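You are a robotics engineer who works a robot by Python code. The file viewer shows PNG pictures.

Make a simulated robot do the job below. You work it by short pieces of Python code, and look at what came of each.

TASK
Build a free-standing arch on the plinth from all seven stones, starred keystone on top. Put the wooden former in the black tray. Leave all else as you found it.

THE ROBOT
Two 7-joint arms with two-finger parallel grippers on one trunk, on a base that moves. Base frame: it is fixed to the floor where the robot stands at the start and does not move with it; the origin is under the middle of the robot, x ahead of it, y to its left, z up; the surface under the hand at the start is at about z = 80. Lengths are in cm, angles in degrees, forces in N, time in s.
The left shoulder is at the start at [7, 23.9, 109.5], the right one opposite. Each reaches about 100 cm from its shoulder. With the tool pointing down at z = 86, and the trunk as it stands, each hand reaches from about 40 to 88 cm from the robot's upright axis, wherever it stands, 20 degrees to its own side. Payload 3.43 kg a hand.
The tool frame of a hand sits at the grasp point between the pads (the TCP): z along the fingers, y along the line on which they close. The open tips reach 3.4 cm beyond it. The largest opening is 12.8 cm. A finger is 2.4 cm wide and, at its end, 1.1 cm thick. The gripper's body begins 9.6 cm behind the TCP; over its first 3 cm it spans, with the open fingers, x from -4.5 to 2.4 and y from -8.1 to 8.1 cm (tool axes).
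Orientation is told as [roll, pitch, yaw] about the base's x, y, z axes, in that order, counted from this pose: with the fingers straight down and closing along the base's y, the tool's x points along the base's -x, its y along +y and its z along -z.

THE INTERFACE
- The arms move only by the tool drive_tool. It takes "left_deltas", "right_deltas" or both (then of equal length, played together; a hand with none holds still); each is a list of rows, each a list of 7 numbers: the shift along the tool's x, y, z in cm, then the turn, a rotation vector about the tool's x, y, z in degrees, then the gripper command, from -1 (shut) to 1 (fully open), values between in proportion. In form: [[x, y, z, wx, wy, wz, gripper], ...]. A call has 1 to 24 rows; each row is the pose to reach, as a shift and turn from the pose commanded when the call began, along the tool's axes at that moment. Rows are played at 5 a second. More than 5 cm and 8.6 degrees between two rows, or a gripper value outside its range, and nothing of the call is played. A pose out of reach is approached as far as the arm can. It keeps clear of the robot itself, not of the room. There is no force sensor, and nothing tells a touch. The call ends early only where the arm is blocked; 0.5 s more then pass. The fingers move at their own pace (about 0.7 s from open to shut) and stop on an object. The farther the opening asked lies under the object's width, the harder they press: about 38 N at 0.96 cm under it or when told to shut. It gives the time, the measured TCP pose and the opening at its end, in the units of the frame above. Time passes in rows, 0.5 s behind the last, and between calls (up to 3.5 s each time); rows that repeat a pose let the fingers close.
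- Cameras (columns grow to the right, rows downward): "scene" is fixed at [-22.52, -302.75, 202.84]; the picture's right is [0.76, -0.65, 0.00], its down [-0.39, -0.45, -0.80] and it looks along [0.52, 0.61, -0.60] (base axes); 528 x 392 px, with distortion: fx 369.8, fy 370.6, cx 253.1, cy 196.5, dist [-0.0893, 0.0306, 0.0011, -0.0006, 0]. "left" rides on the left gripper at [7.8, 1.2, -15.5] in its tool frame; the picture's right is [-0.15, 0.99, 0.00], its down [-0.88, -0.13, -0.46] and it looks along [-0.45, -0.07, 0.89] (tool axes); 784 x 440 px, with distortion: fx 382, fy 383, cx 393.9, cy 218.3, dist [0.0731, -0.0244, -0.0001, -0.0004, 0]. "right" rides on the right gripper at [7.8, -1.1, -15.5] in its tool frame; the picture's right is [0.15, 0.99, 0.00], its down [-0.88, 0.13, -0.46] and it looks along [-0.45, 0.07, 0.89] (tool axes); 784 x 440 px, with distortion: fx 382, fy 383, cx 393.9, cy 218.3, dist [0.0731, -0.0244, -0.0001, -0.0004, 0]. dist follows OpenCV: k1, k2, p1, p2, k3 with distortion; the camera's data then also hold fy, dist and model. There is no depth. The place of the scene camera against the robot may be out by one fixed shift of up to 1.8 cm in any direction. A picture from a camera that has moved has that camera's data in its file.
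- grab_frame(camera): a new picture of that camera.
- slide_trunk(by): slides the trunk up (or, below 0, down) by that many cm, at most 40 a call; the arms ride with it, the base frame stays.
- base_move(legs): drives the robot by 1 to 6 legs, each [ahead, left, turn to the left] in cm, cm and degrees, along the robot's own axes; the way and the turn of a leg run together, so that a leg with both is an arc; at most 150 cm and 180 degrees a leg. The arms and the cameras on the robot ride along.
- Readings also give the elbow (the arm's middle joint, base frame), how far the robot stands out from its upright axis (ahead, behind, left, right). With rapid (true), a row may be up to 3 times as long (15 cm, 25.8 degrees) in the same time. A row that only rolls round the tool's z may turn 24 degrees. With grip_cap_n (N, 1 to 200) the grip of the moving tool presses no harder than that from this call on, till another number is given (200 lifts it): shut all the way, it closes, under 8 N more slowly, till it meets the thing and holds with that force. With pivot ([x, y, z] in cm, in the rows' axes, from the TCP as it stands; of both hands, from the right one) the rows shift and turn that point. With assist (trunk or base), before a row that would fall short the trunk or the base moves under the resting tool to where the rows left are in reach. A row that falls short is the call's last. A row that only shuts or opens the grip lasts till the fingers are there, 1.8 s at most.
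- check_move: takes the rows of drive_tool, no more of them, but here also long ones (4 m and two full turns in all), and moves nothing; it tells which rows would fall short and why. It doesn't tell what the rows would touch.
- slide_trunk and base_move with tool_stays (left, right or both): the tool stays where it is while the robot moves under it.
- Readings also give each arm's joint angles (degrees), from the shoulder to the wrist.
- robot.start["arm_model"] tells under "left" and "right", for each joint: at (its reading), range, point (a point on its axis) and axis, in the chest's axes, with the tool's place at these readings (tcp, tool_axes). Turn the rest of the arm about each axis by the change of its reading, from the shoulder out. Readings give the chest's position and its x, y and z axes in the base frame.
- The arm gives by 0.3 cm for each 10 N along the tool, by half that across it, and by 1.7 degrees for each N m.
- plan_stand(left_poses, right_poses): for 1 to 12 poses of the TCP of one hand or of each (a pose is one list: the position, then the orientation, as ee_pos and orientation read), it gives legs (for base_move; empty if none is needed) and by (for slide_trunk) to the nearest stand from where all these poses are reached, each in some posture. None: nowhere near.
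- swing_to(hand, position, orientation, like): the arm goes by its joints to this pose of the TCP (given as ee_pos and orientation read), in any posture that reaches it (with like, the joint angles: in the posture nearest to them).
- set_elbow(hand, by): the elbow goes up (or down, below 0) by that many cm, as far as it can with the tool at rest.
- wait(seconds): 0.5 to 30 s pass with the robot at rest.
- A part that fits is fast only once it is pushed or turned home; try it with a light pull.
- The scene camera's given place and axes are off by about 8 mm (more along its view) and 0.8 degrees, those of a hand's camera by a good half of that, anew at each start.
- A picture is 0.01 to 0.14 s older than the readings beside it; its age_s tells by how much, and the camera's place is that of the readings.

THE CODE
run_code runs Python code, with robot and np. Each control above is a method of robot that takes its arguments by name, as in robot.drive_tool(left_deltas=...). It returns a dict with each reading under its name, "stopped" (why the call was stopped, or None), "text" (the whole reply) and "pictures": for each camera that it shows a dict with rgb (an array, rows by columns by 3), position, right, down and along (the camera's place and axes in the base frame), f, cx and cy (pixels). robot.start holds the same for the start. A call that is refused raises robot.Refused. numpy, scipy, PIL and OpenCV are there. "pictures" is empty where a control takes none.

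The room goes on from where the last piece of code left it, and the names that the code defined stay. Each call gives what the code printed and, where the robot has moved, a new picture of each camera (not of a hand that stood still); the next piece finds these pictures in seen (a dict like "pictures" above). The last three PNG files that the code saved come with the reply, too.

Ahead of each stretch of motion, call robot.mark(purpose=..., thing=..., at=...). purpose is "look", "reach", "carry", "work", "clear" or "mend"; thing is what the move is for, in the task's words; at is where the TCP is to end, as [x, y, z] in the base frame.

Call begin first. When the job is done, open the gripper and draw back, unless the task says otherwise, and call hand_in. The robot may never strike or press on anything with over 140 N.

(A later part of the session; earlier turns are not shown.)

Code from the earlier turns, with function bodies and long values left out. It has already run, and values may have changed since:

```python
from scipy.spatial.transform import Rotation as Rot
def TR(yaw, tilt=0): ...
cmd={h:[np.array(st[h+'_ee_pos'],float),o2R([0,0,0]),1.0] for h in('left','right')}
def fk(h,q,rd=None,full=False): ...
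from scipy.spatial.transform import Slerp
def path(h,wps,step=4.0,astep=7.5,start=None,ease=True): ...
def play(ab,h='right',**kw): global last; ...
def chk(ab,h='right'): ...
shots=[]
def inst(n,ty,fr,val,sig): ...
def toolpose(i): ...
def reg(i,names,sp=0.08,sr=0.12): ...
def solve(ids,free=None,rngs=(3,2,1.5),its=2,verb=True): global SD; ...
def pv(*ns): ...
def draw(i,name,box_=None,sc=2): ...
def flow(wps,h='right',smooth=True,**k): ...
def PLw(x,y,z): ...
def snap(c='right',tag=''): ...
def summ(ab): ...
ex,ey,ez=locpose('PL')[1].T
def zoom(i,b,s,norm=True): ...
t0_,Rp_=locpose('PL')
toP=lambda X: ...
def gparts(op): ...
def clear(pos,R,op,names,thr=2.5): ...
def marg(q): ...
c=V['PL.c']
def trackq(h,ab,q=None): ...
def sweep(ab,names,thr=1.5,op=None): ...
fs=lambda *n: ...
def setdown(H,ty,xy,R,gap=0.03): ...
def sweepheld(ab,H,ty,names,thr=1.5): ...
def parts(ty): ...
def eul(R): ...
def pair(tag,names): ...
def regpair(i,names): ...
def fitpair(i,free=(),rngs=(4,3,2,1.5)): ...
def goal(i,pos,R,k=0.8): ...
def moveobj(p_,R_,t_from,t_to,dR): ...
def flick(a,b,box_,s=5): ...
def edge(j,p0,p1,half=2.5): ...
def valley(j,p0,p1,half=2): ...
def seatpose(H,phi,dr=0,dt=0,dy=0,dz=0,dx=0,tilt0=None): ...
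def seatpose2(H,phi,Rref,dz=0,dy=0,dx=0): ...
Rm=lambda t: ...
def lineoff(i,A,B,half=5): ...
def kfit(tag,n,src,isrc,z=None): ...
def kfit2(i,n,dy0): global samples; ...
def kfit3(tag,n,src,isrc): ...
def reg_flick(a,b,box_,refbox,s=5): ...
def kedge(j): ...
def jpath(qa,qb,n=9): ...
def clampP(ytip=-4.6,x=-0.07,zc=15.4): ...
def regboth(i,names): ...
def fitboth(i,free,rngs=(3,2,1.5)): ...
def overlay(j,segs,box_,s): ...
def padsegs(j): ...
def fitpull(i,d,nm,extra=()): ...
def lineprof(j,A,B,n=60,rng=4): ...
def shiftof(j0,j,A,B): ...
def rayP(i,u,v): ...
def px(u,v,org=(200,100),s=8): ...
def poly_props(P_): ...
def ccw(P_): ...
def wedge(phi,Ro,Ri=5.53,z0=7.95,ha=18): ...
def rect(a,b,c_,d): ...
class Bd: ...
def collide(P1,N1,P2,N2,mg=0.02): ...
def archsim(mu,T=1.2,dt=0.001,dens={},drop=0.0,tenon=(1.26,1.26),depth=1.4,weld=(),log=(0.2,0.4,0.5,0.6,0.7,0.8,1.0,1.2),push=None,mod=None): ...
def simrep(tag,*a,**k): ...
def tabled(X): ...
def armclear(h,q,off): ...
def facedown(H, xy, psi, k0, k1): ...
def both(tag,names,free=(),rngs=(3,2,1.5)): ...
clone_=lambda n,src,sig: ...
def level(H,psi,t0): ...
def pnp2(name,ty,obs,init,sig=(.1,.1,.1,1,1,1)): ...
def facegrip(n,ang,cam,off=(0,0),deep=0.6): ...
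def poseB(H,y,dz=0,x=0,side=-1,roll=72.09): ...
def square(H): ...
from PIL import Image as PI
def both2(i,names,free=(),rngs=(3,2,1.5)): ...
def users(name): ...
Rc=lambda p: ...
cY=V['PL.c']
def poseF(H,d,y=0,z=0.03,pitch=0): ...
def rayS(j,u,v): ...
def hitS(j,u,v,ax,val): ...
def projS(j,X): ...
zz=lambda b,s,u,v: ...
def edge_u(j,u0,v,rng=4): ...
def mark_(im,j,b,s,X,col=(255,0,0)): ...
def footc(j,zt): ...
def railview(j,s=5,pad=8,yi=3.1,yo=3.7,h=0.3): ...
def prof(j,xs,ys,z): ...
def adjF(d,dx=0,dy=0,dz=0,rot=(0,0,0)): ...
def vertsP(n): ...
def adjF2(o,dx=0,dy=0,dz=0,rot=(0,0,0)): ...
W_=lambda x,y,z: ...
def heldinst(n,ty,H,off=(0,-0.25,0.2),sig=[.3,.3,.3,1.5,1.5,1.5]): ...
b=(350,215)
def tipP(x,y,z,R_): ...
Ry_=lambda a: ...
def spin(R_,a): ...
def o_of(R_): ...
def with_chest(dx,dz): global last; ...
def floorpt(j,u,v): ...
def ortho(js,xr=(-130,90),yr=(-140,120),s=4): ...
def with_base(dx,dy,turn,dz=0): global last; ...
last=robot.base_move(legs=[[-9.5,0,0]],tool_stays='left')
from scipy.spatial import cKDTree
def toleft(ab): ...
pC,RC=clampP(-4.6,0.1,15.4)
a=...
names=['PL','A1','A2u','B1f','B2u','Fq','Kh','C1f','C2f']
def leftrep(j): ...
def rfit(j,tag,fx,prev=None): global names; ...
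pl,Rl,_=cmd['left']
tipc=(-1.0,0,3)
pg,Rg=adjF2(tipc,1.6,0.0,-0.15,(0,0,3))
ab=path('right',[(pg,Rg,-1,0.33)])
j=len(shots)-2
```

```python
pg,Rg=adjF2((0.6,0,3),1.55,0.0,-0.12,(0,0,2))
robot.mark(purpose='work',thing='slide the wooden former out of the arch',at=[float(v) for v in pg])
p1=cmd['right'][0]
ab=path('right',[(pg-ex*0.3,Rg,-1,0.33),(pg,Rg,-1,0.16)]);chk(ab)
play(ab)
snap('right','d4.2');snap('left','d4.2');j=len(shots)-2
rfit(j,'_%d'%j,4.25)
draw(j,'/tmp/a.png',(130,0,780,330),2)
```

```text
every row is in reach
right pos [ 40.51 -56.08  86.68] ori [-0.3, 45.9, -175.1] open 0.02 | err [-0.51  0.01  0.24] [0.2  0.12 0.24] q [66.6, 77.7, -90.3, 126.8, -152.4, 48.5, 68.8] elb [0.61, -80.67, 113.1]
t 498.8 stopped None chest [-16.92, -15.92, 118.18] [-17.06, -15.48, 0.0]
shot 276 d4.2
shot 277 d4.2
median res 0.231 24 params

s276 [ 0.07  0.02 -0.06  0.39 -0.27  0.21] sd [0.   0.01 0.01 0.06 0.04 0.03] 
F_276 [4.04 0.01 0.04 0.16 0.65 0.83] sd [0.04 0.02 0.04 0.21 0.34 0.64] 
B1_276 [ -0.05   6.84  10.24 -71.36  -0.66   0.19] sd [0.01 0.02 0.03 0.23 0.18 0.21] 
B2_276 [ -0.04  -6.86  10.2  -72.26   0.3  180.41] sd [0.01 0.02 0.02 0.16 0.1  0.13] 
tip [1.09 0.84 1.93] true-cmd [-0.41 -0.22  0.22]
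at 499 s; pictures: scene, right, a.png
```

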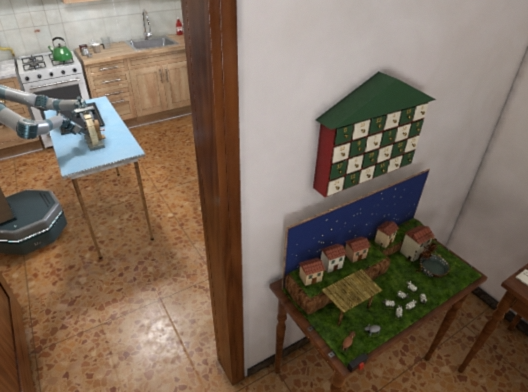

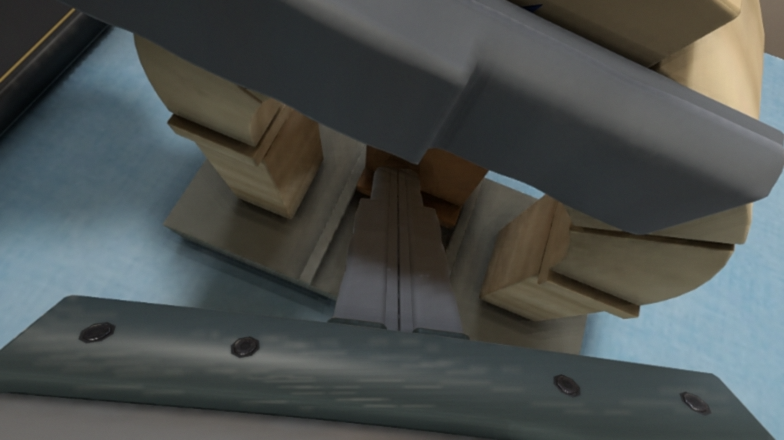

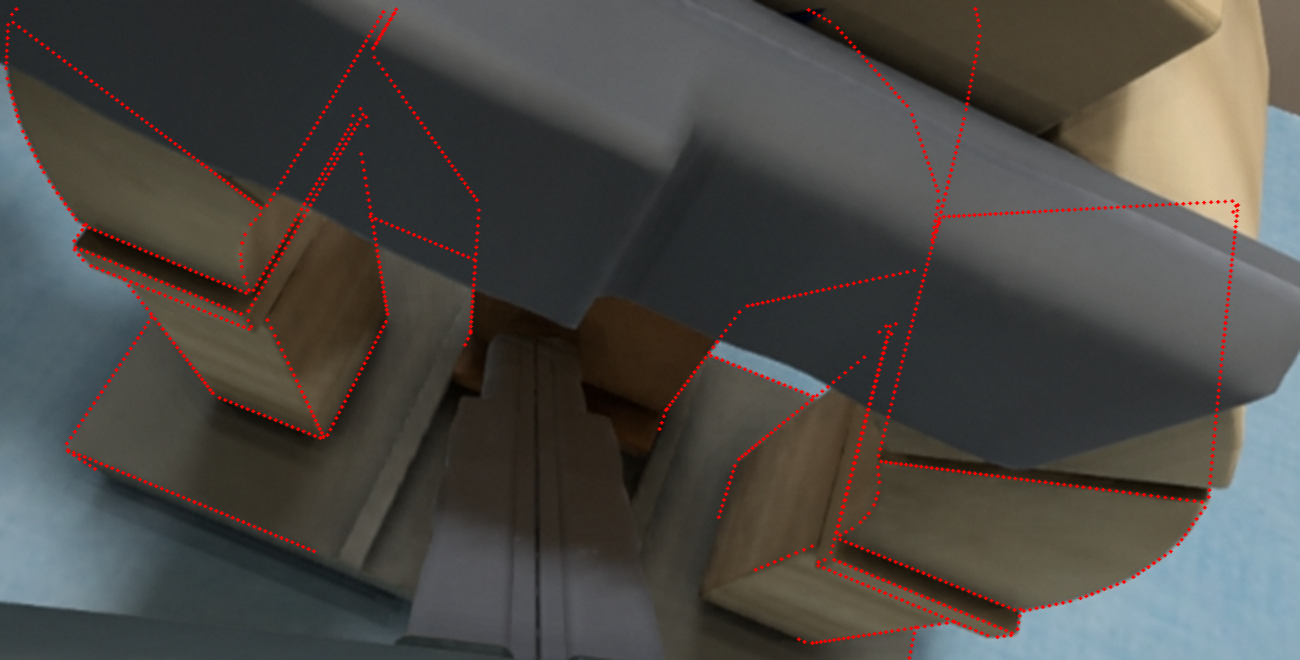

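```python
qr=np.array(last['right_joint angles']);p1,R1,_=cmd['right']
LH=np.vstack(list(gparts(4.2).values()))@RC.T+PLw(0,-1.17,15.55);kdl=cKDTree(LH)
for dyaw in(15,22,30):
  for tl in(80,90):
    for sp in(180,135,90,225):
        RN=spin(TR(cY+dyaw,tl),sp);sl=Slerp([0,1],Rot.from_matrix([R1,RN]))
        ab_=path('right',[(p1-ex*5-ey*0.8+ez*1.5,R1,-1),(tipP(-5,-1.5,9,sl(0.6).as_matrix()),sl(0.6).as_matrix(),-1),(tipP(-4,-1,11.5,RN),RN,-1),(tipP(0.8,0.4,11.6,RN),RN,-1)])
        o=trackq('right',ab_,qr);Q=np.array([x for x,_ in o]);el=np.array([fk('right',x,full=True)[2][3] for x in Q])
        print(dyaw,tl,sp,'n',len(ab_),'err',round(max(e for _,e in o),2),'marg',round(min(marg(x) for x in Q)),Q[-1].round(0),'step',abs(np.diff(Q,axis=0)).max().round(0),'elbow',el[-1].round(0),'min z',el[:,2].min().round(0),'left',round(min(kdl.query(np.vstack(list(gparts(0).values()))@R_.T+p_)[0].min() for p_,R_,_ in ab_),1))
```

```text
15 80 180 n 9 err 0.02 marg 0 [ -13.   44.    8.  132. -164.   38.   31.] step 46.0 elbow [-14. -70.  88.] min z 88.0 left 0.4
15 80 135 n 12 err 0.01 marg 0 [ -13.   44.    8.  132. -164.   38.  -14.] step 66.0 elbow [-14. -70.  88.] min z 88.0 left 0.0
15 80 90 n 18 err 0.01 marg 0 [ -13.   44.    8.  132. -164.   38.  -59.] step 48.0 elbow [-14. -70.  88.] min z 87.0 left 0.1
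15 80 225 n 12 err 0.02 marg 0 [ -13.   44.    8.  132. -164.   38.   76.] step 61.0 elbow [-14. -70.  88.] min z 88.0 left 0.1
15 90 180 n 11 err 0.01 marg 0 [ -14.   35.   11.  128. -164.   24.   21.] step 46.0 elbow [-16. -64.  84.] min z 84.0 left 1.3
15 90 135 n 13 err 0.01 marg 0 [ -14.   35.   11.  128. -164.   24.  -24.] step 57.0 elbow [-16. -64.  84.] min z 84.0 left 0.6
15 90 90 n 18 err 0.01 marg 0 [ -14.   35.   11.  128. -164.   24.  -69.] step 46.0 elbow [-16. -64.  84.] min z 82.0 left 0.9
15 90 225 n 13 err 0.01 marg 0 [ -14.   35.   11.  128. -164.   24.   66.] step 81.0 elbow [-16. -64.  84.] min z 84.0 left 0.6
22 80 180 n 9 err 0.02 marg 0 [ -17.   56.    7.  128. -163.   26.   39.] step 54.0 elbow [-14. -75.  94.] min z 94.0 left 0.3
22 80 135 n 13 err 0.01 marg 0 [ -17.   56.    7.  128. -163.   26.   -6.] step 70.0 elbow [-14. -75.  94.] min z 94.0 left 0.1
22 80 90 n 18 err 0.01 marg 0 [ -17.   56.    7.  128. -163.   26.  -51.] step 43.0 elbow [-14. -75.  94.] min z 93.0 left 0.1
22 80 225 n 12 err 0.03 marg 0 [ -17.   55.    7.  128. -162.   26.   83.] step 50.0 elbow [-14. -75.  94.] min z 94.0 left 0.1
22 90 180 n 11 err 0.02 marg 0 [ -17.   46.    8.  124. -163.   14.   30.] step 48.0 elbow [-16. -71.  89.] min z 89.0 left 1.2
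22 90 135 n 14 err 0.01 marg 0 [ -17.   46.    8.  124. -163.   14.  -15.] step 69.0 elbow [-16. -71.  89.] min z 89.0 left 0.5
22 90 90 n 19 err 0.01 marg 0 [ -17.   46.    8.  124. -163.   14.  -60.] step 43.0 elbow [-16. -71.  89.] min z 86.0 left 0.8
22 90 225 n 13 err 0.01 marg 0 [ -17.   46.    8.  124. -163.   14.   75.] step 80.0 elbow [-16. -71.  89.] min z 89.0 left 0.6
30 80 180 n 9 err 5.65 marg 0 [ 127.  101. -147.  125. -164.    7.   59.] step 89.0 elbow [-14. -82. 112.] min z 108.0 left 0.2
30 80 135 n 14 err 0.01 marg 0 [ -21.   66.    5.  124. -162.   12.    0.] step 58.0 elbow [-13. -79. 101.] min z 101.0 left 0.1
30 80 90 n 19 err 0.01 marg 0 [ -21.   66.    5.  124. -162.   12.  -45.] step 43.0 elbow [-13. -79. 101.] min z 98.0 left 0.0
30 80 225 n 12 err 5.65 marg 0 [ 127.  101. -147.  125. -164.    7.  104.] step 57.0 elbow [-14. -82. 112.] min z 108.0 left 0.1
30 90 180 n 11 err 0.02 marg 0 [ -19.   56.    5.  119. -163.    2.   37.] step 56.0 elbow [-15. -75.  95.] min z 95.0 left 1.1
30 90 135 n 14 err 0.01 marg 0 [ -19.   56.    5.  119. -163.    2.   -8.] step 69.0 elbow [-15. -75.  95.] min z 95.0 left 0.4
30 90 90 n 19 err 0.01 marg 0 [ -19.   56.    5.  119. -163.    2.  -53.] step 52.0 elbow [-15. -75.  95.] min z 91.0 left 0.8
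30 90 225 n 13 err 0.02 marg 0 [ -19.   56.    5.  119. -157.    2.   76.] step 79.0 elbow [-15. -75.  95.] min z 95.0 left 0.5
at 499 s; pictures: none, as the robot has not moved
```

```python
p1,R1,_=cmd['right']
robot.mark(purpose='work',thing='slide the wooden former out of the arch',at=[float(v) for v in p1+ex*0.27])
ab=[(p1+ex*0.14,R1,-1),(p1+ex*0.27-ez*0.02,R1,-1),(p1+ex*0.27-ez*0.02,R1,-1)]
play(ab)
snap('right','d4.4');j=len(shots)-1;rfit(j,'_%d'%j,4.3)
p1,R1,_=cmd['right'];tg=p1-ex*4.6+ez*2.4-ey*0.5
robot.mark(purpose='clear',thing='wooden former',at=[float(v) for v in tg])
ab=flow([(p1-ex*1.2+ez*0.1,R1,-1,1.2),(tg,R1,-1,1.8)]);sweep(ab,['A1','B1f','A2u','B2u','C2e','C1e','Kg'],2.2)
print(min(kdl.query(np.vstack(list(gparts(0).values()))@R_.T+p_)[0].min() for p_,R_,_ in ab))
play(ab)
snap('right','view joints');snap('left','view joints');j=len(shots)-2
rfit(j,'_%d'%j,4.3)
draw(j,'/tmp/a.png',(130,0,780,330),2)
```

```text
right pos [ 40.97 -56.34  86.59] ori [-0.2, 45.9, -175.1] open 0.02 | err [-0.32 -0.21  0.17] [0.13 0.11 0.17] q [66.6, 77.5, -90.2, 126.1, -152.0, 48.2, 68.3] elb [1.03, -80.7, 113.2]
t 499.6 stopped None chest [-16.92, -15.92, 118.18] [-17.06, -15.48, 0.0]
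shot 278 d4.4
median res 0.283 24 params

s278 [ 0.18 -0.01 -0.03 -0.29 -1.38  0.34] sd [0.   0.01 0.01 0.07 0.05 0.03] 
F_278 [ 4.5   0.03  0.01 -0.12 -0.79  0.51] sd [0.06 0.02 0.04 0.22 0.39 0.37] 
B1_278 [ -0.14   6.85  10.24 -71.47  -0.64   0.67] sd [0.02 0.03 0.04 0.46 0.49 0.48] 
B2_278 [ -0.06  -6.9   10.21 -71.56   0.55 180.26] sd [0.02 0.02 0.03 0.19 0.12 0.12] 
tip [1.5  0.82 1.85] true-cmd [-0.33 -0.23  0.1 ]
clearances {'fing/B2u': (1.98, 0), 'fing/C2e': (1.96, 0), 'body/B2u': (1.51, 0), 'body/C2e': (1.6, 0)}
1.955345369900943
right pos [ 36.44 -55.94  89.04] ori [-0.2, 45.9, -175.1] open 0.02 | err [-0.23 -0.12  0.22] [0.13 0.11 0.17] q [65.9, 82.7, -88.7, 134.5, -152.4, 51.3, 69.6] elb [-2.55, -81.56, 114.69]
t 501.3 stopped None chest [-16.93, -15.92, 118.18] [-17.06, -15.48, 0.0]
shot 279 view joints
shot 280 view joints
median res 0.254 24 params

s279 [ 0.12 -0.02  0.05  0.28 -0.15  0.18] sd [0.01 0.01 0.01 0.05 0.04 0.04] 
F_279 [ 4.33 -0.01 -0.05  0.04  0.98 -0.15] sd [0.03 0.02 0.04 0.17 0.24 0.35] 
B1_279 [ -0.05   6.85  10.26 -71.51  -0.54   0.03] sd [0.02 0.02 0.03 0.26 0.19 0.22] 
B2_279 [ -0.04  -6.87  10.24 -72.46   0.66 179.74] sd [0.02 0.02 0.03 0.18 0.13 0.14] 
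tip [-3.02  0.33  4.24] true-cmd [-0.19 -0.23  0.14]
at 501 s; pictures: scene, right, a.png
```

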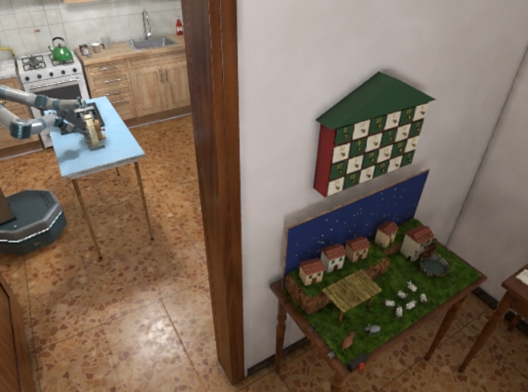

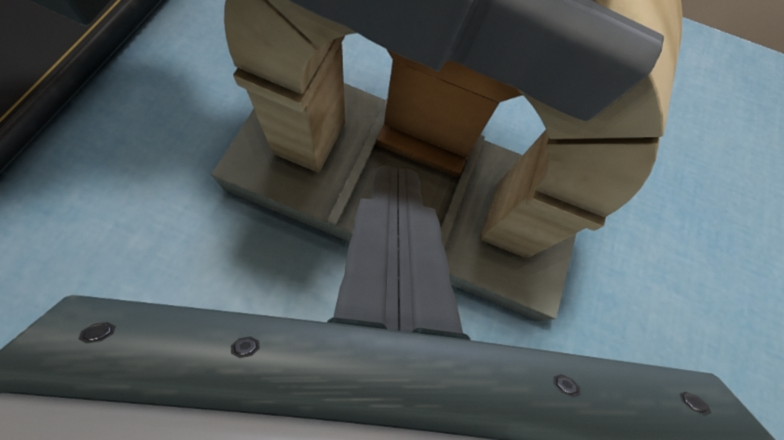

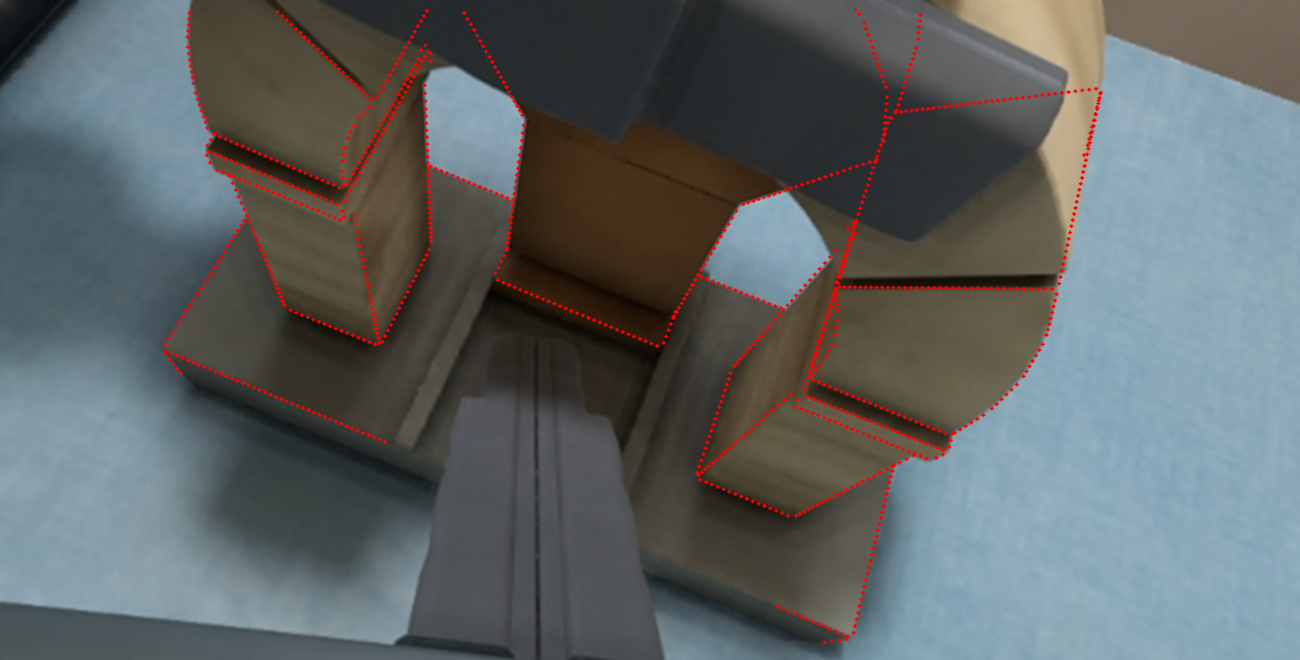

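```python
pl,Rl,_=cmd['left'];pg=pl-ez*0.27
robot.mark(purpose='carry',thing='three top stones back onto the lower wedges',at=[float(v) for v in pg])
play([(pl-ez*0.1,Rl,-1),(pl-ez*0.19,Rl,-1),(pg,Rl,-1)],h='left')
snap('right','lowered');snap('left','lowered');j=len(shots)-2
rfit(j,'_%d'%j,4.3)
PI.fromarray(flick(279,j,(200,0,700,330),1.55)).save('/tmp/a.png');PI.fromarray(flick(280,j+1,(300,130,540,340),3)).save('/tmp/c.png')
PI.fromarray(np.vstack([np.hstack([zoom(k,(240,0,340,70),6),zoom(k,(535,105,675,175),6)]) for k in(279,j)])).save('/tmp/b.png')
```

```text
left pos [ 41.54 -57.83  97.68] ori [3.8, 84.3, 84.0] open 4.21 | err [ 0.46 -0.33  0.09] [0.05 0.07 0.34] q [59.6, -17.6, -61.6, 49.5, -60.4, 44.2, -75.7] elb [24.99, -7.56, 99.03]
t 502.0 stopped None chest [-16.93, -15.92, 118.18] [-17.06, -15.48, 0.0]
shot 281 lowered
shot 282 lowered
median res 0.219 24 params

s281 [ 0.   -0.06  0.02  0.34 -0.14  0.19] sd [0.01 0.01 0.01 0.05 0.04 0.04] 
F_281 [ 4.3  -0.01 -0.04  0.04  1.16 -0.28] sd [0.03 0.02 0.04 0.18 0.26 0.38] 
B1_281 [ -0.06   6.85  10.26 -71.58  -0.77  -0.15] sd [0.02 0.02 0.03 0.27 0.25 0.25] 
B2_281 [ -0.05  -6.85  10.22 -72.47   0.38 180.48] sd [0.02 0.02 0.03 0.15 0.12 0.12] 
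tip [-3.09  0.3   4.23] true-cmd [-0.26 -0.26  0.14]
at 502 s; pictures: scene, a.png, c.png, b.png
```

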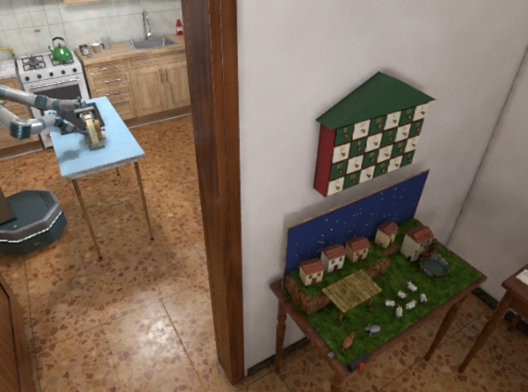

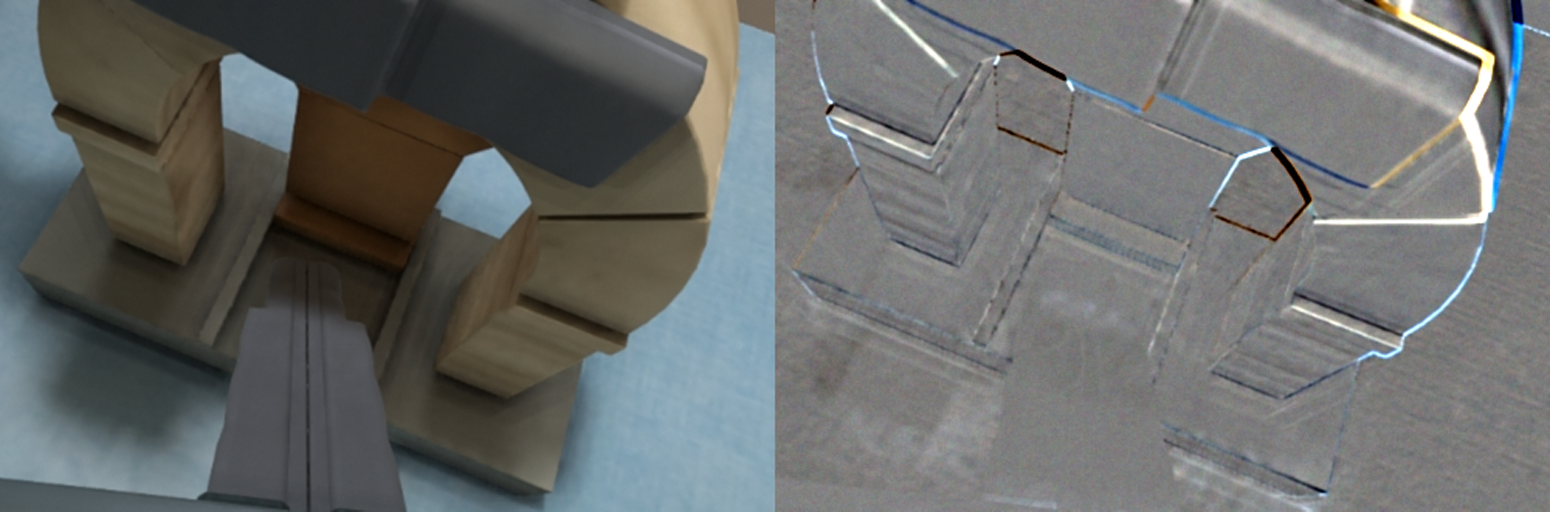

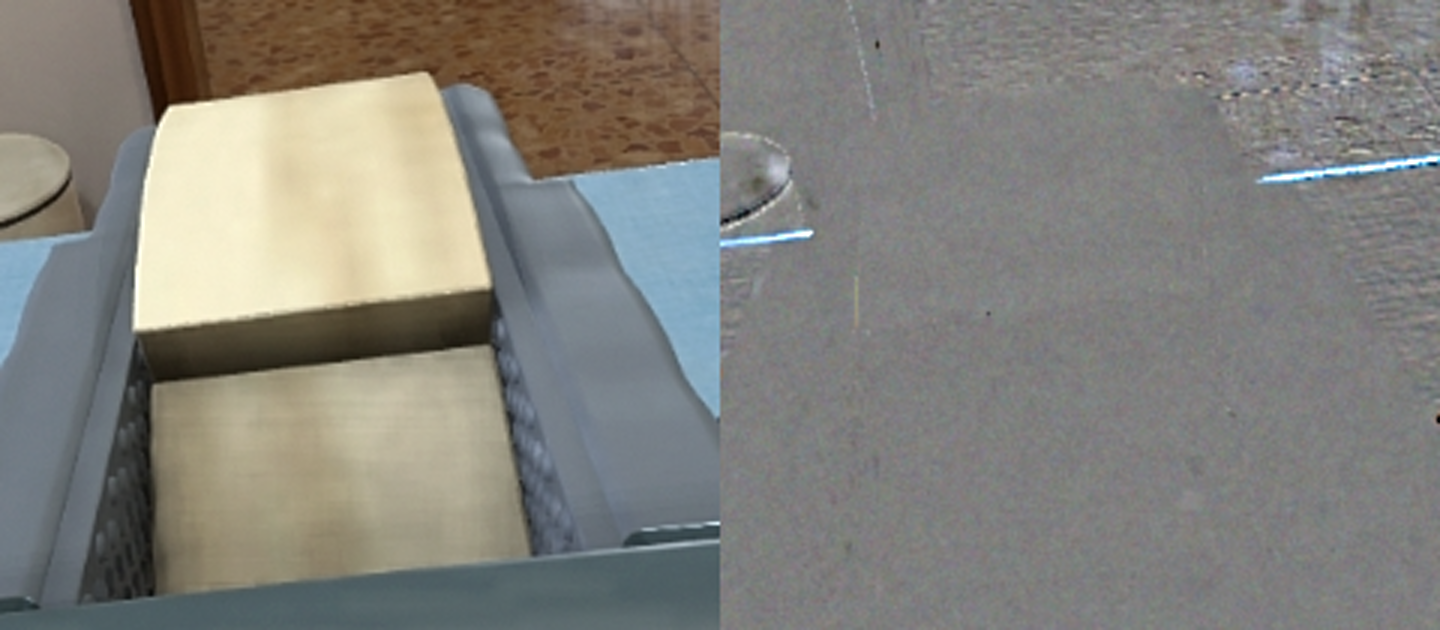

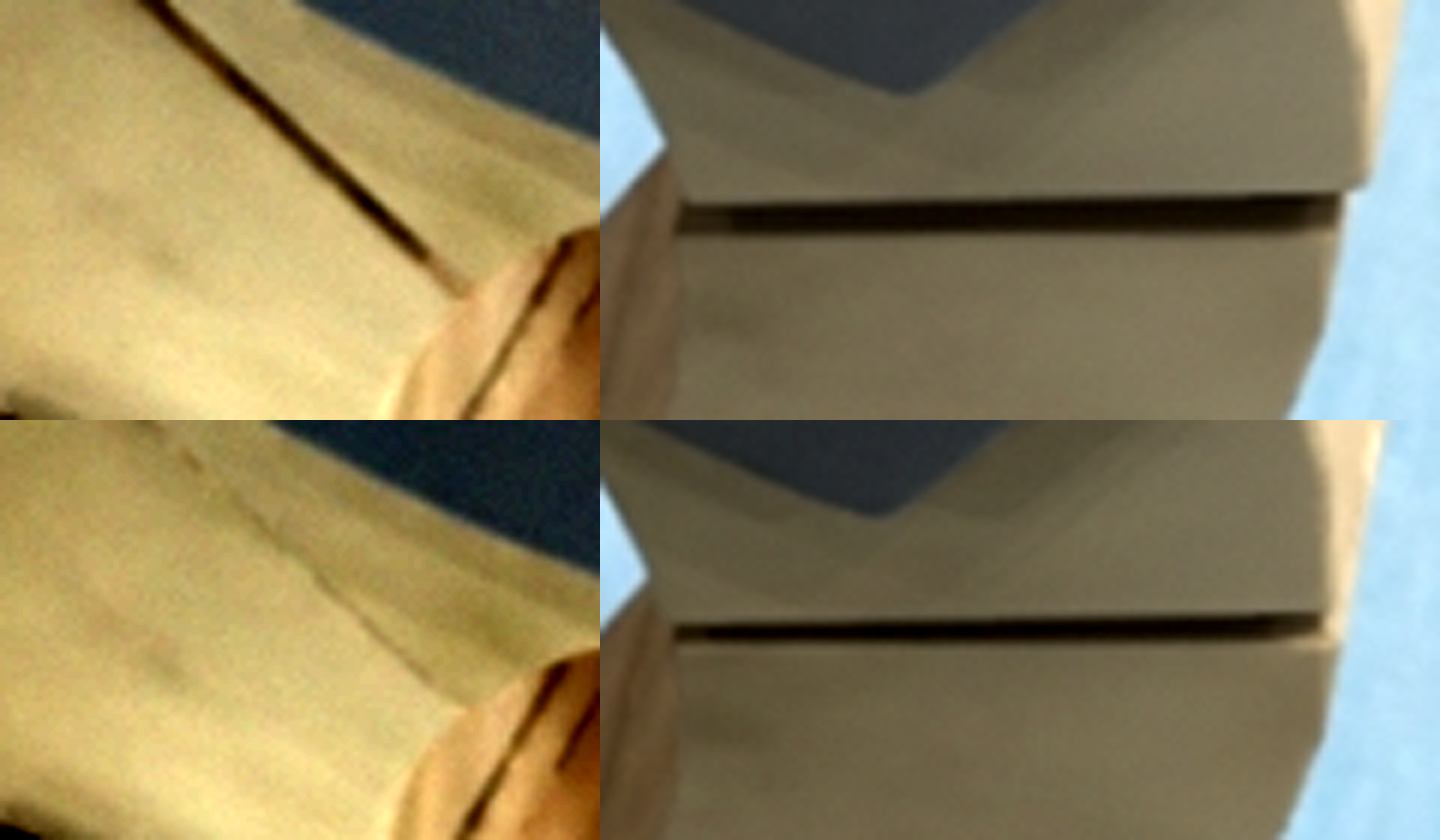

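```python
p1,R1,_=cmd['right'];offP=Rp_@np.array([-0.25,-0.25,0.15]);B1n,B2n=rfit.prev
ab=flow([(tipP(-5,-1.5,5.5,R1)-offP,R1,-1,2.5),(tipP(-5,-8,8,R1)-offP,R1,-1,3.3),(tipP(-3.3,-11.3,8.3,R1)-offP,R1,-1,2.5),(tipP(-0.5,-10.9,8.1,R1)-offP,R1,-1,1.5)])
sweep([(p_+offP,R_,g) for p_,R_,g in ab],['A1',B1n,'A2u',B2n,'C2e','C1e','Kg','PL'],2.2);summ(ab);chk(ab)
print(min(kdl.query(np.vstack(list(gparts(0).values()))@R_.T+p_)[0].min() for p_,R_,_ in ab))
```

```text
clearances {'fing/A2u': (0.79, 10), 'fing/B2_281': (0.84, 10), 'fing/C2e': (2.02, 10)}
n 11 end q [  67.   93.  -84.  123. -130.   37.   45.] maxerr 0.0 elbow end [ -9. -83. 118.] lowest [ -2. -82. 115.]
every row is in reach
4.941639986919737
at 502 s; pictures: scene
```

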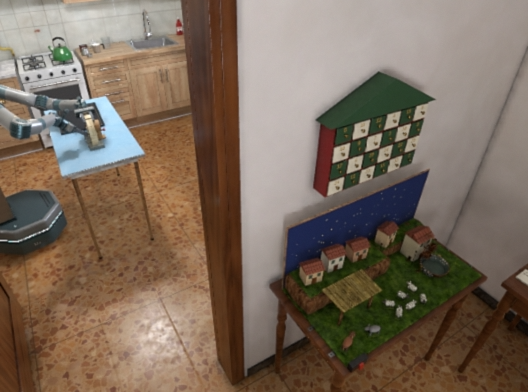

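```python
robot.mark(purpose='reach',thing='guard beside the right lower wedge stone',at=[float(v) for v in ab[-1][0]])
play(ab)
snap('right','guard');snap('left','guard');j=len(shots)-2
clone_('B2w',B2n,[.15,.15,.04,.5,.5,1.5]);inst('C2w','vous','plinth',[0,-4.2,13.75,-36,0,180],[.15,.15,.15,1,1,1]);inst('Kw','key','plinth',[0,0.03,15.15,0,0,0],[.15,.15,.15,1,1,1]);clone_('Fw2','F_281',[.2,.1,.03,.3,.5,1])
reg(j,['PL','A2u','B2w','C2w','Fw2'],0.25,0.3);solve([j],free=fs('s%d'%j),rngs=(6,4,3),verb=False);solve([j],free=fs('s%d'%j,'B2w','C2w'),rngs=(3,2,1.5));pv('s%d'%j,'B2w','C2w')
tp,tR=toolpose(j);print('tip',toP(tp+tR[:,2]*3.4),clear(tp,tR,0,['A2u','B2w'],2))
draw(j,'/tmp/a.png',(100,0,520,300),3)
```

```text
right pos [ 37.01 -67.36  92.76] ori [-0.3, 45.8, -175.0] open 0.02 | err [-0.23 -0.1   0.08] [0.19 0.22 0.34] q [66.0, 93.8, -82.0, 123.5, -128.7, 37.0, 44.1] elb [-9.63, -82.66, 118.32]
t 504.7 stopped None chest [-17.03, -16.04, 117.75] [-17.06, -15.48, 0.0]
shot 283 guard
shot 284 guard
median res 0.195 18 params

s283 [ 0.06 -0.01  0.13  0.06 -0.12 -0.09] sd [0.02 0.01 0.04 0.08 0.09 0.06] 
B2w [ -0.05  -6.78  10.22 -71.98   0.09 180.4 ] sd [0.02 0.01 0.03 0.18 0.17 0.18] 
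C2w [ -0.04  -4.11  13.82 -36.11  -0.07 180.37] sd [0.02 0.02 0.04 0.41 0.18 0.19] 
tip [ -0.51 -10.81   7.94] {'fing/A2u': 0.7, 'fing/B2w': 0.79}
at 505 s; pictures: scene, right, a.png
```

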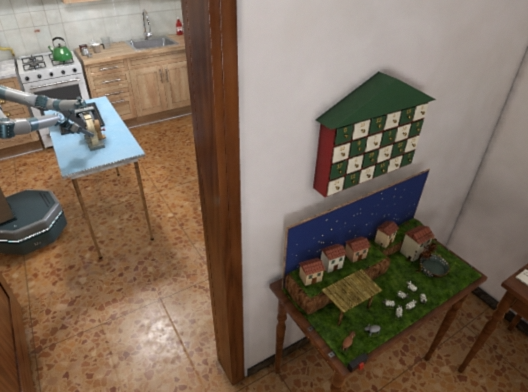

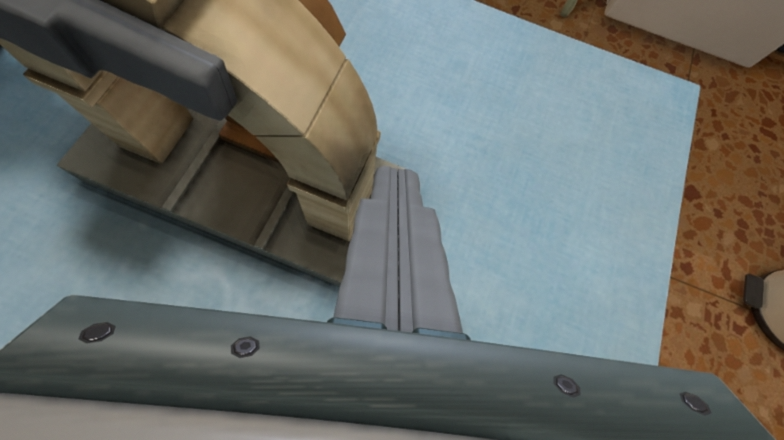

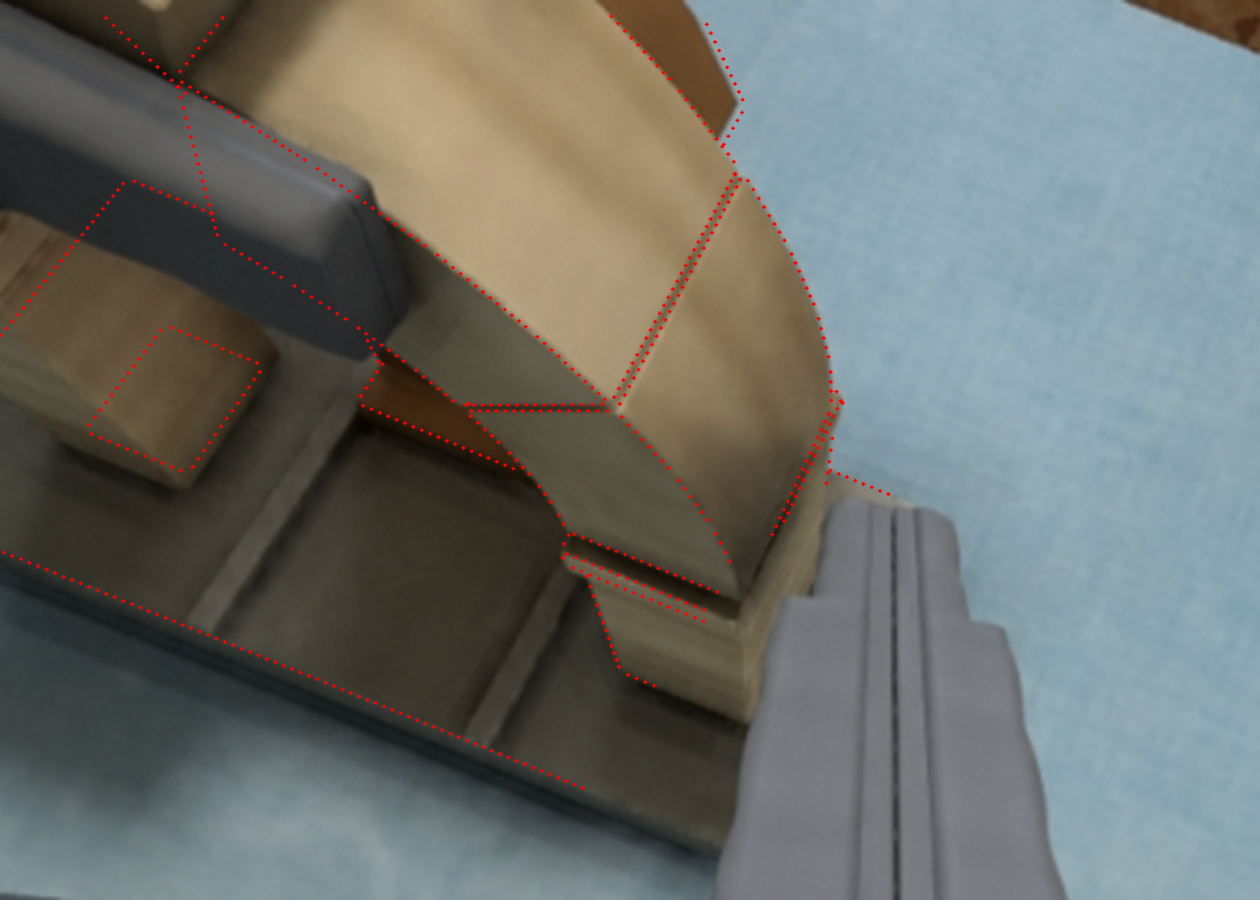

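```python
import inspect
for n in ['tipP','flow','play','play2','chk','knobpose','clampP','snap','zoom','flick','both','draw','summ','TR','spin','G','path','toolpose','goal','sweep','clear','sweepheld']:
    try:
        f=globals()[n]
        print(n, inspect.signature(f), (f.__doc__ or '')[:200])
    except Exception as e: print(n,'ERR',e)
print(cmd)
print(list(inst.keys()))
print(len(PI) if hasattr(PI,'__len__') else PI)
```

```text
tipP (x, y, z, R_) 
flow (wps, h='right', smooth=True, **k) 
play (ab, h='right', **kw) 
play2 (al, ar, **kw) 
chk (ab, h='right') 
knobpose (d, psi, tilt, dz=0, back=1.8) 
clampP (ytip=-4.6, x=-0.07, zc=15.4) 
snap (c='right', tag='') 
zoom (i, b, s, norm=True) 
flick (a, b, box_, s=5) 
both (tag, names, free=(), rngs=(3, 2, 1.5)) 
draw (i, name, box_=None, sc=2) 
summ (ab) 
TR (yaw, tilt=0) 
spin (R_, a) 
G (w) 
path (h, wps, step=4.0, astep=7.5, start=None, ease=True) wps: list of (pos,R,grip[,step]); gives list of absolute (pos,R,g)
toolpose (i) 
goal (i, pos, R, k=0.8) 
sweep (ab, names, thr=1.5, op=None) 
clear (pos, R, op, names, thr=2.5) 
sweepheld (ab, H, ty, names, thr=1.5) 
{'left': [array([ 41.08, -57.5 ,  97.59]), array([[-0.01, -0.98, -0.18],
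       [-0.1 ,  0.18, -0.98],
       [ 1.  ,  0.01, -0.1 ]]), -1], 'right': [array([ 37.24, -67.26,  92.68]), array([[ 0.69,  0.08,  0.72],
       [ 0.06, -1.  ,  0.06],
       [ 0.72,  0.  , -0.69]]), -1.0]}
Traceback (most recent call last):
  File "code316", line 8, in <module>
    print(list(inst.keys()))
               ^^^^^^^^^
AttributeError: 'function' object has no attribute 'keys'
at 505 s; pictures: none, as the robot has not moved
```

```python
import dis
a=snap('right','pre'); b=snap('left','pre'); c=snap('scene','pre')
print(a,b,c)
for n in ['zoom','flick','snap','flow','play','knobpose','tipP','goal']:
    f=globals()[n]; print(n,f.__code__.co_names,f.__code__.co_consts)
```

```text
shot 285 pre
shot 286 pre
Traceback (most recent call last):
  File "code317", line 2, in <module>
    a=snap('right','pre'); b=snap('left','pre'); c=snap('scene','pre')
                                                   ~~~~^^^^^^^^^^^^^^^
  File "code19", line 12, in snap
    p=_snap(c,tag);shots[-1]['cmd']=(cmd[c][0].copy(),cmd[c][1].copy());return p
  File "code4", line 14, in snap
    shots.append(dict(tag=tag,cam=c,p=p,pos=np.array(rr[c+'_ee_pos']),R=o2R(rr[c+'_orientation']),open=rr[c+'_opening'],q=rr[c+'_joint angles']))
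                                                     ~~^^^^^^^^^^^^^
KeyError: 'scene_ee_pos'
at 505 s; pictures: none, as the robot has not moved
```

```python
from PIL import Image
sc_=robot.grab_frame(camera='scene')['pictures']['scene']['rgb']
Image.fromarray(sc_).resize((1056,784),Image.LANCZOS).save('s.png')
Image.fromarray(shots[285]['p']['rgb']).resize((1568,880),Image.LANCZOS).save('r.png')
Image.fromarray(shots[286]['p']['rgb']).resize((1568,880),Image.LANCZOS).save('l.png')
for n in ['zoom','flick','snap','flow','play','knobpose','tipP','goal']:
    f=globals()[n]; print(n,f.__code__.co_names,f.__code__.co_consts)
print(len(shots))
```

```text
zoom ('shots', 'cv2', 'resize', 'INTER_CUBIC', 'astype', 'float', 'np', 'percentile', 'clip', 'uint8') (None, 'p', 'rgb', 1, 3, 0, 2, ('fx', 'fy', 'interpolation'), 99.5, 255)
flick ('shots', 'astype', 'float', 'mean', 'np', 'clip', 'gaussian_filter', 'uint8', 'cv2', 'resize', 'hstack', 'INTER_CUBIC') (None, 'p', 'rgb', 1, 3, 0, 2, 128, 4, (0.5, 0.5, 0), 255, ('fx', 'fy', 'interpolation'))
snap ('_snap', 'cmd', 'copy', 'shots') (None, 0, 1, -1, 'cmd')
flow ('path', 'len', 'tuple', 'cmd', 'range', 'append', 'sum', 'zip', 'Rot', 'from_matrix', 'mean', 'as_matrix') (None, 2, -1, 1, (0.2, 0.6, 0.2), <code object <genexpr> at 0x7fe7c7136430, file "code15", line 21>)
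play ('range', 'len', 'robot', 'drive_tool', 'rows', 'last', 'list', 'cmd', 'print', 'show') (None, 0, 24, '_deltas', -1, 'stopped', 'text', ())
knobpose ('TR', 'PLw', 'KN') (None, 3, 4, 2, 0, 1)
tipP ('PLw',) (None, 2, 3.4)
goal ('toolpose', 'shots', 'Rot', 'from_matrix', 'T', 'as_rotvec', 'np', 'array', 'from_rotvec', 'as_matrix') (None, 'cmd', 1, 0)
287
at 505 s; pictures: s.png, r.png, l.png
```

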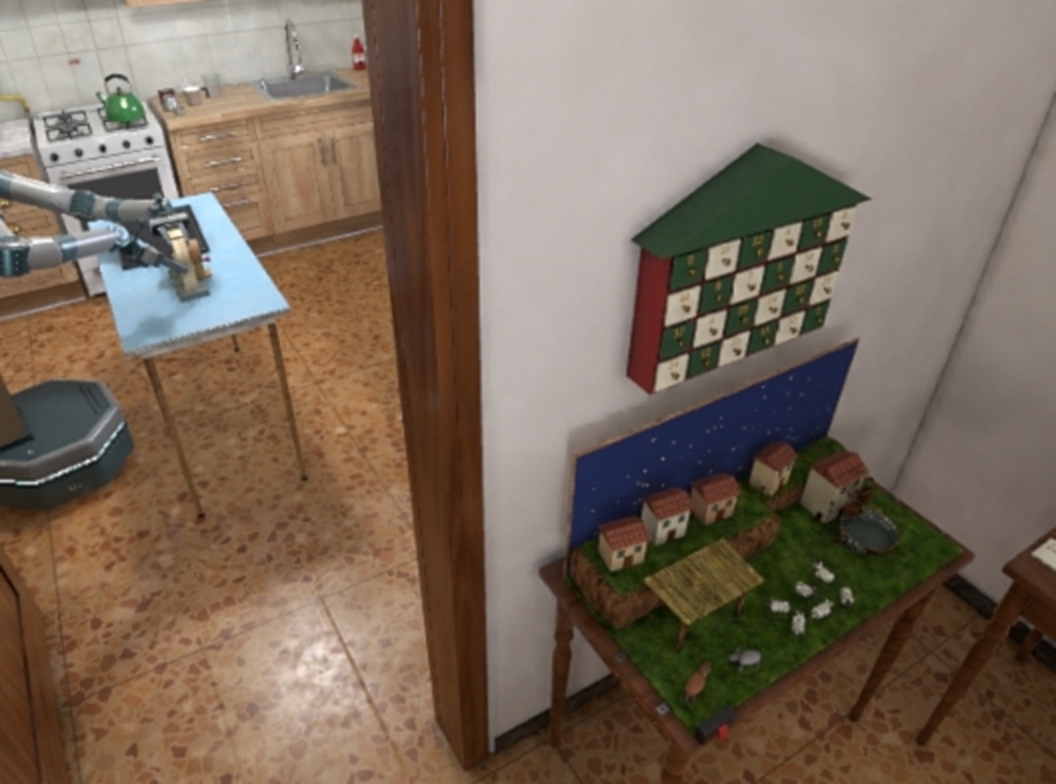

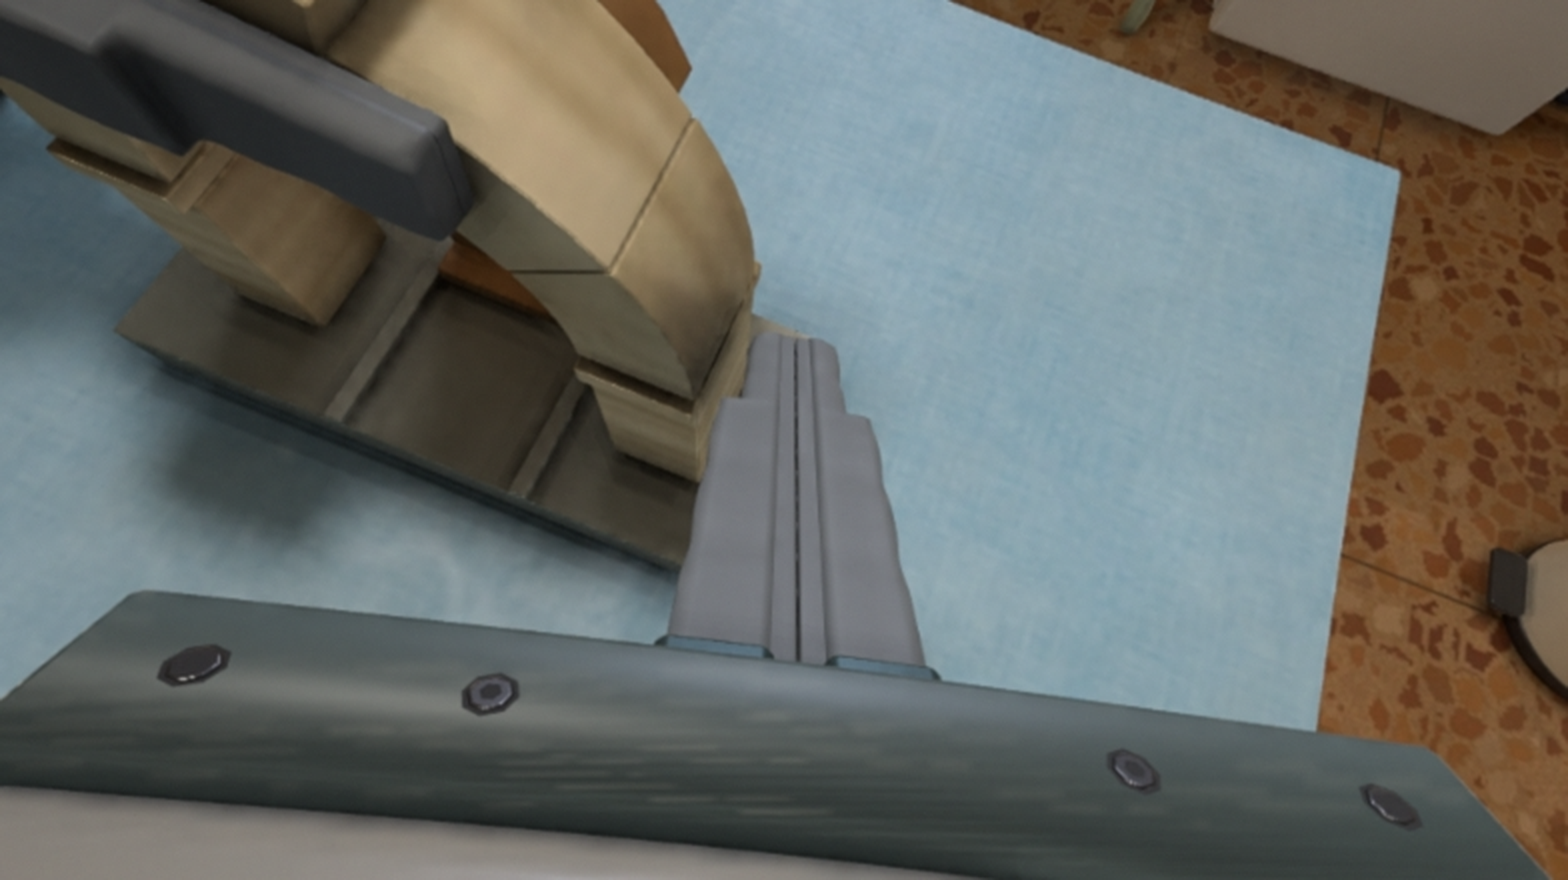

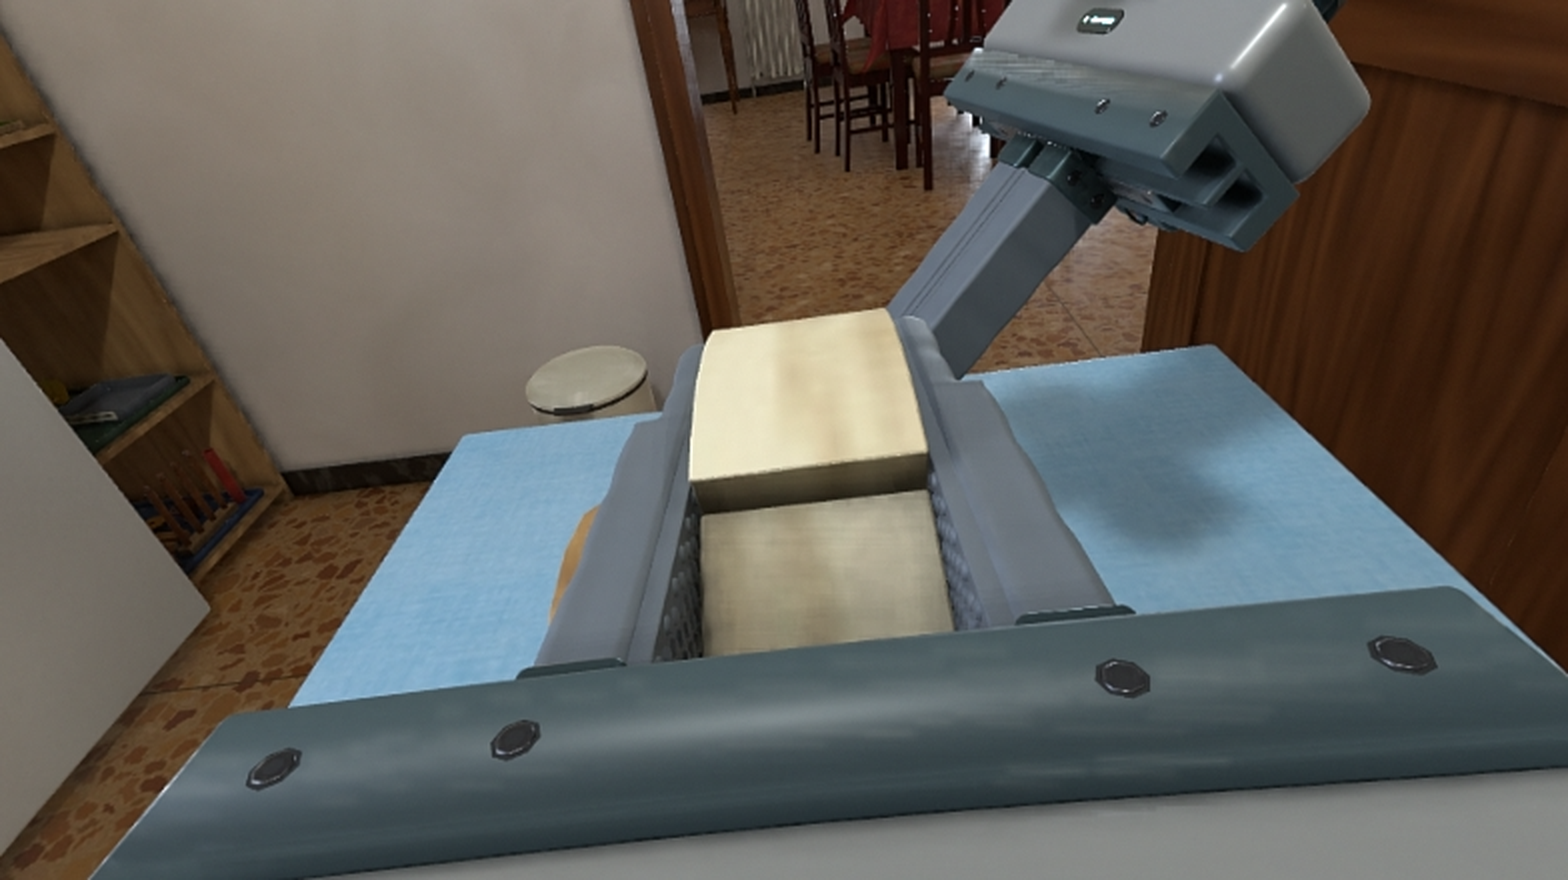

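```python
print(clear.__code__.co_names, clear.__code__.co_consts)
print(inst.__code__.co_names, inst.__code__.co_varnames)
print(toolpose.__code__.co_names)
print([k for k in PI.keys()] if isinstance(PI,dict) else type(PI))
for i in (283,284): 
    try:
        p,R_=toolpose(i); print(i,toP(p),toP(p+3.4*R_[:,2]))
    except Exception as e: print(i,e)
Image.fromarray(zoom(285,(200,20,480,280),4,norm=False)).save('z.png')
```

```text
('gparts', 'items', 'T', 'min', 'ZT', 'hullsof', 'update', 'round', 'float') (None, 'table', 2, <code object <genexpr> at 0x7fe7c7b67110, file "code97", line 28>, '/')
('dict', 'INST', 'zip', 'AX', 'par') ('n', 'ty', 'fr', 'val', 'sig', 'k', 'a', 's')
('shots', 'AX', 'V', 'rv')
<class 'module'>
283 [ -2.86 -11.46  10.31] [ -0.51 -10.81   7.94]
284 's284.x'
at 505 s; pictures: z.png
```

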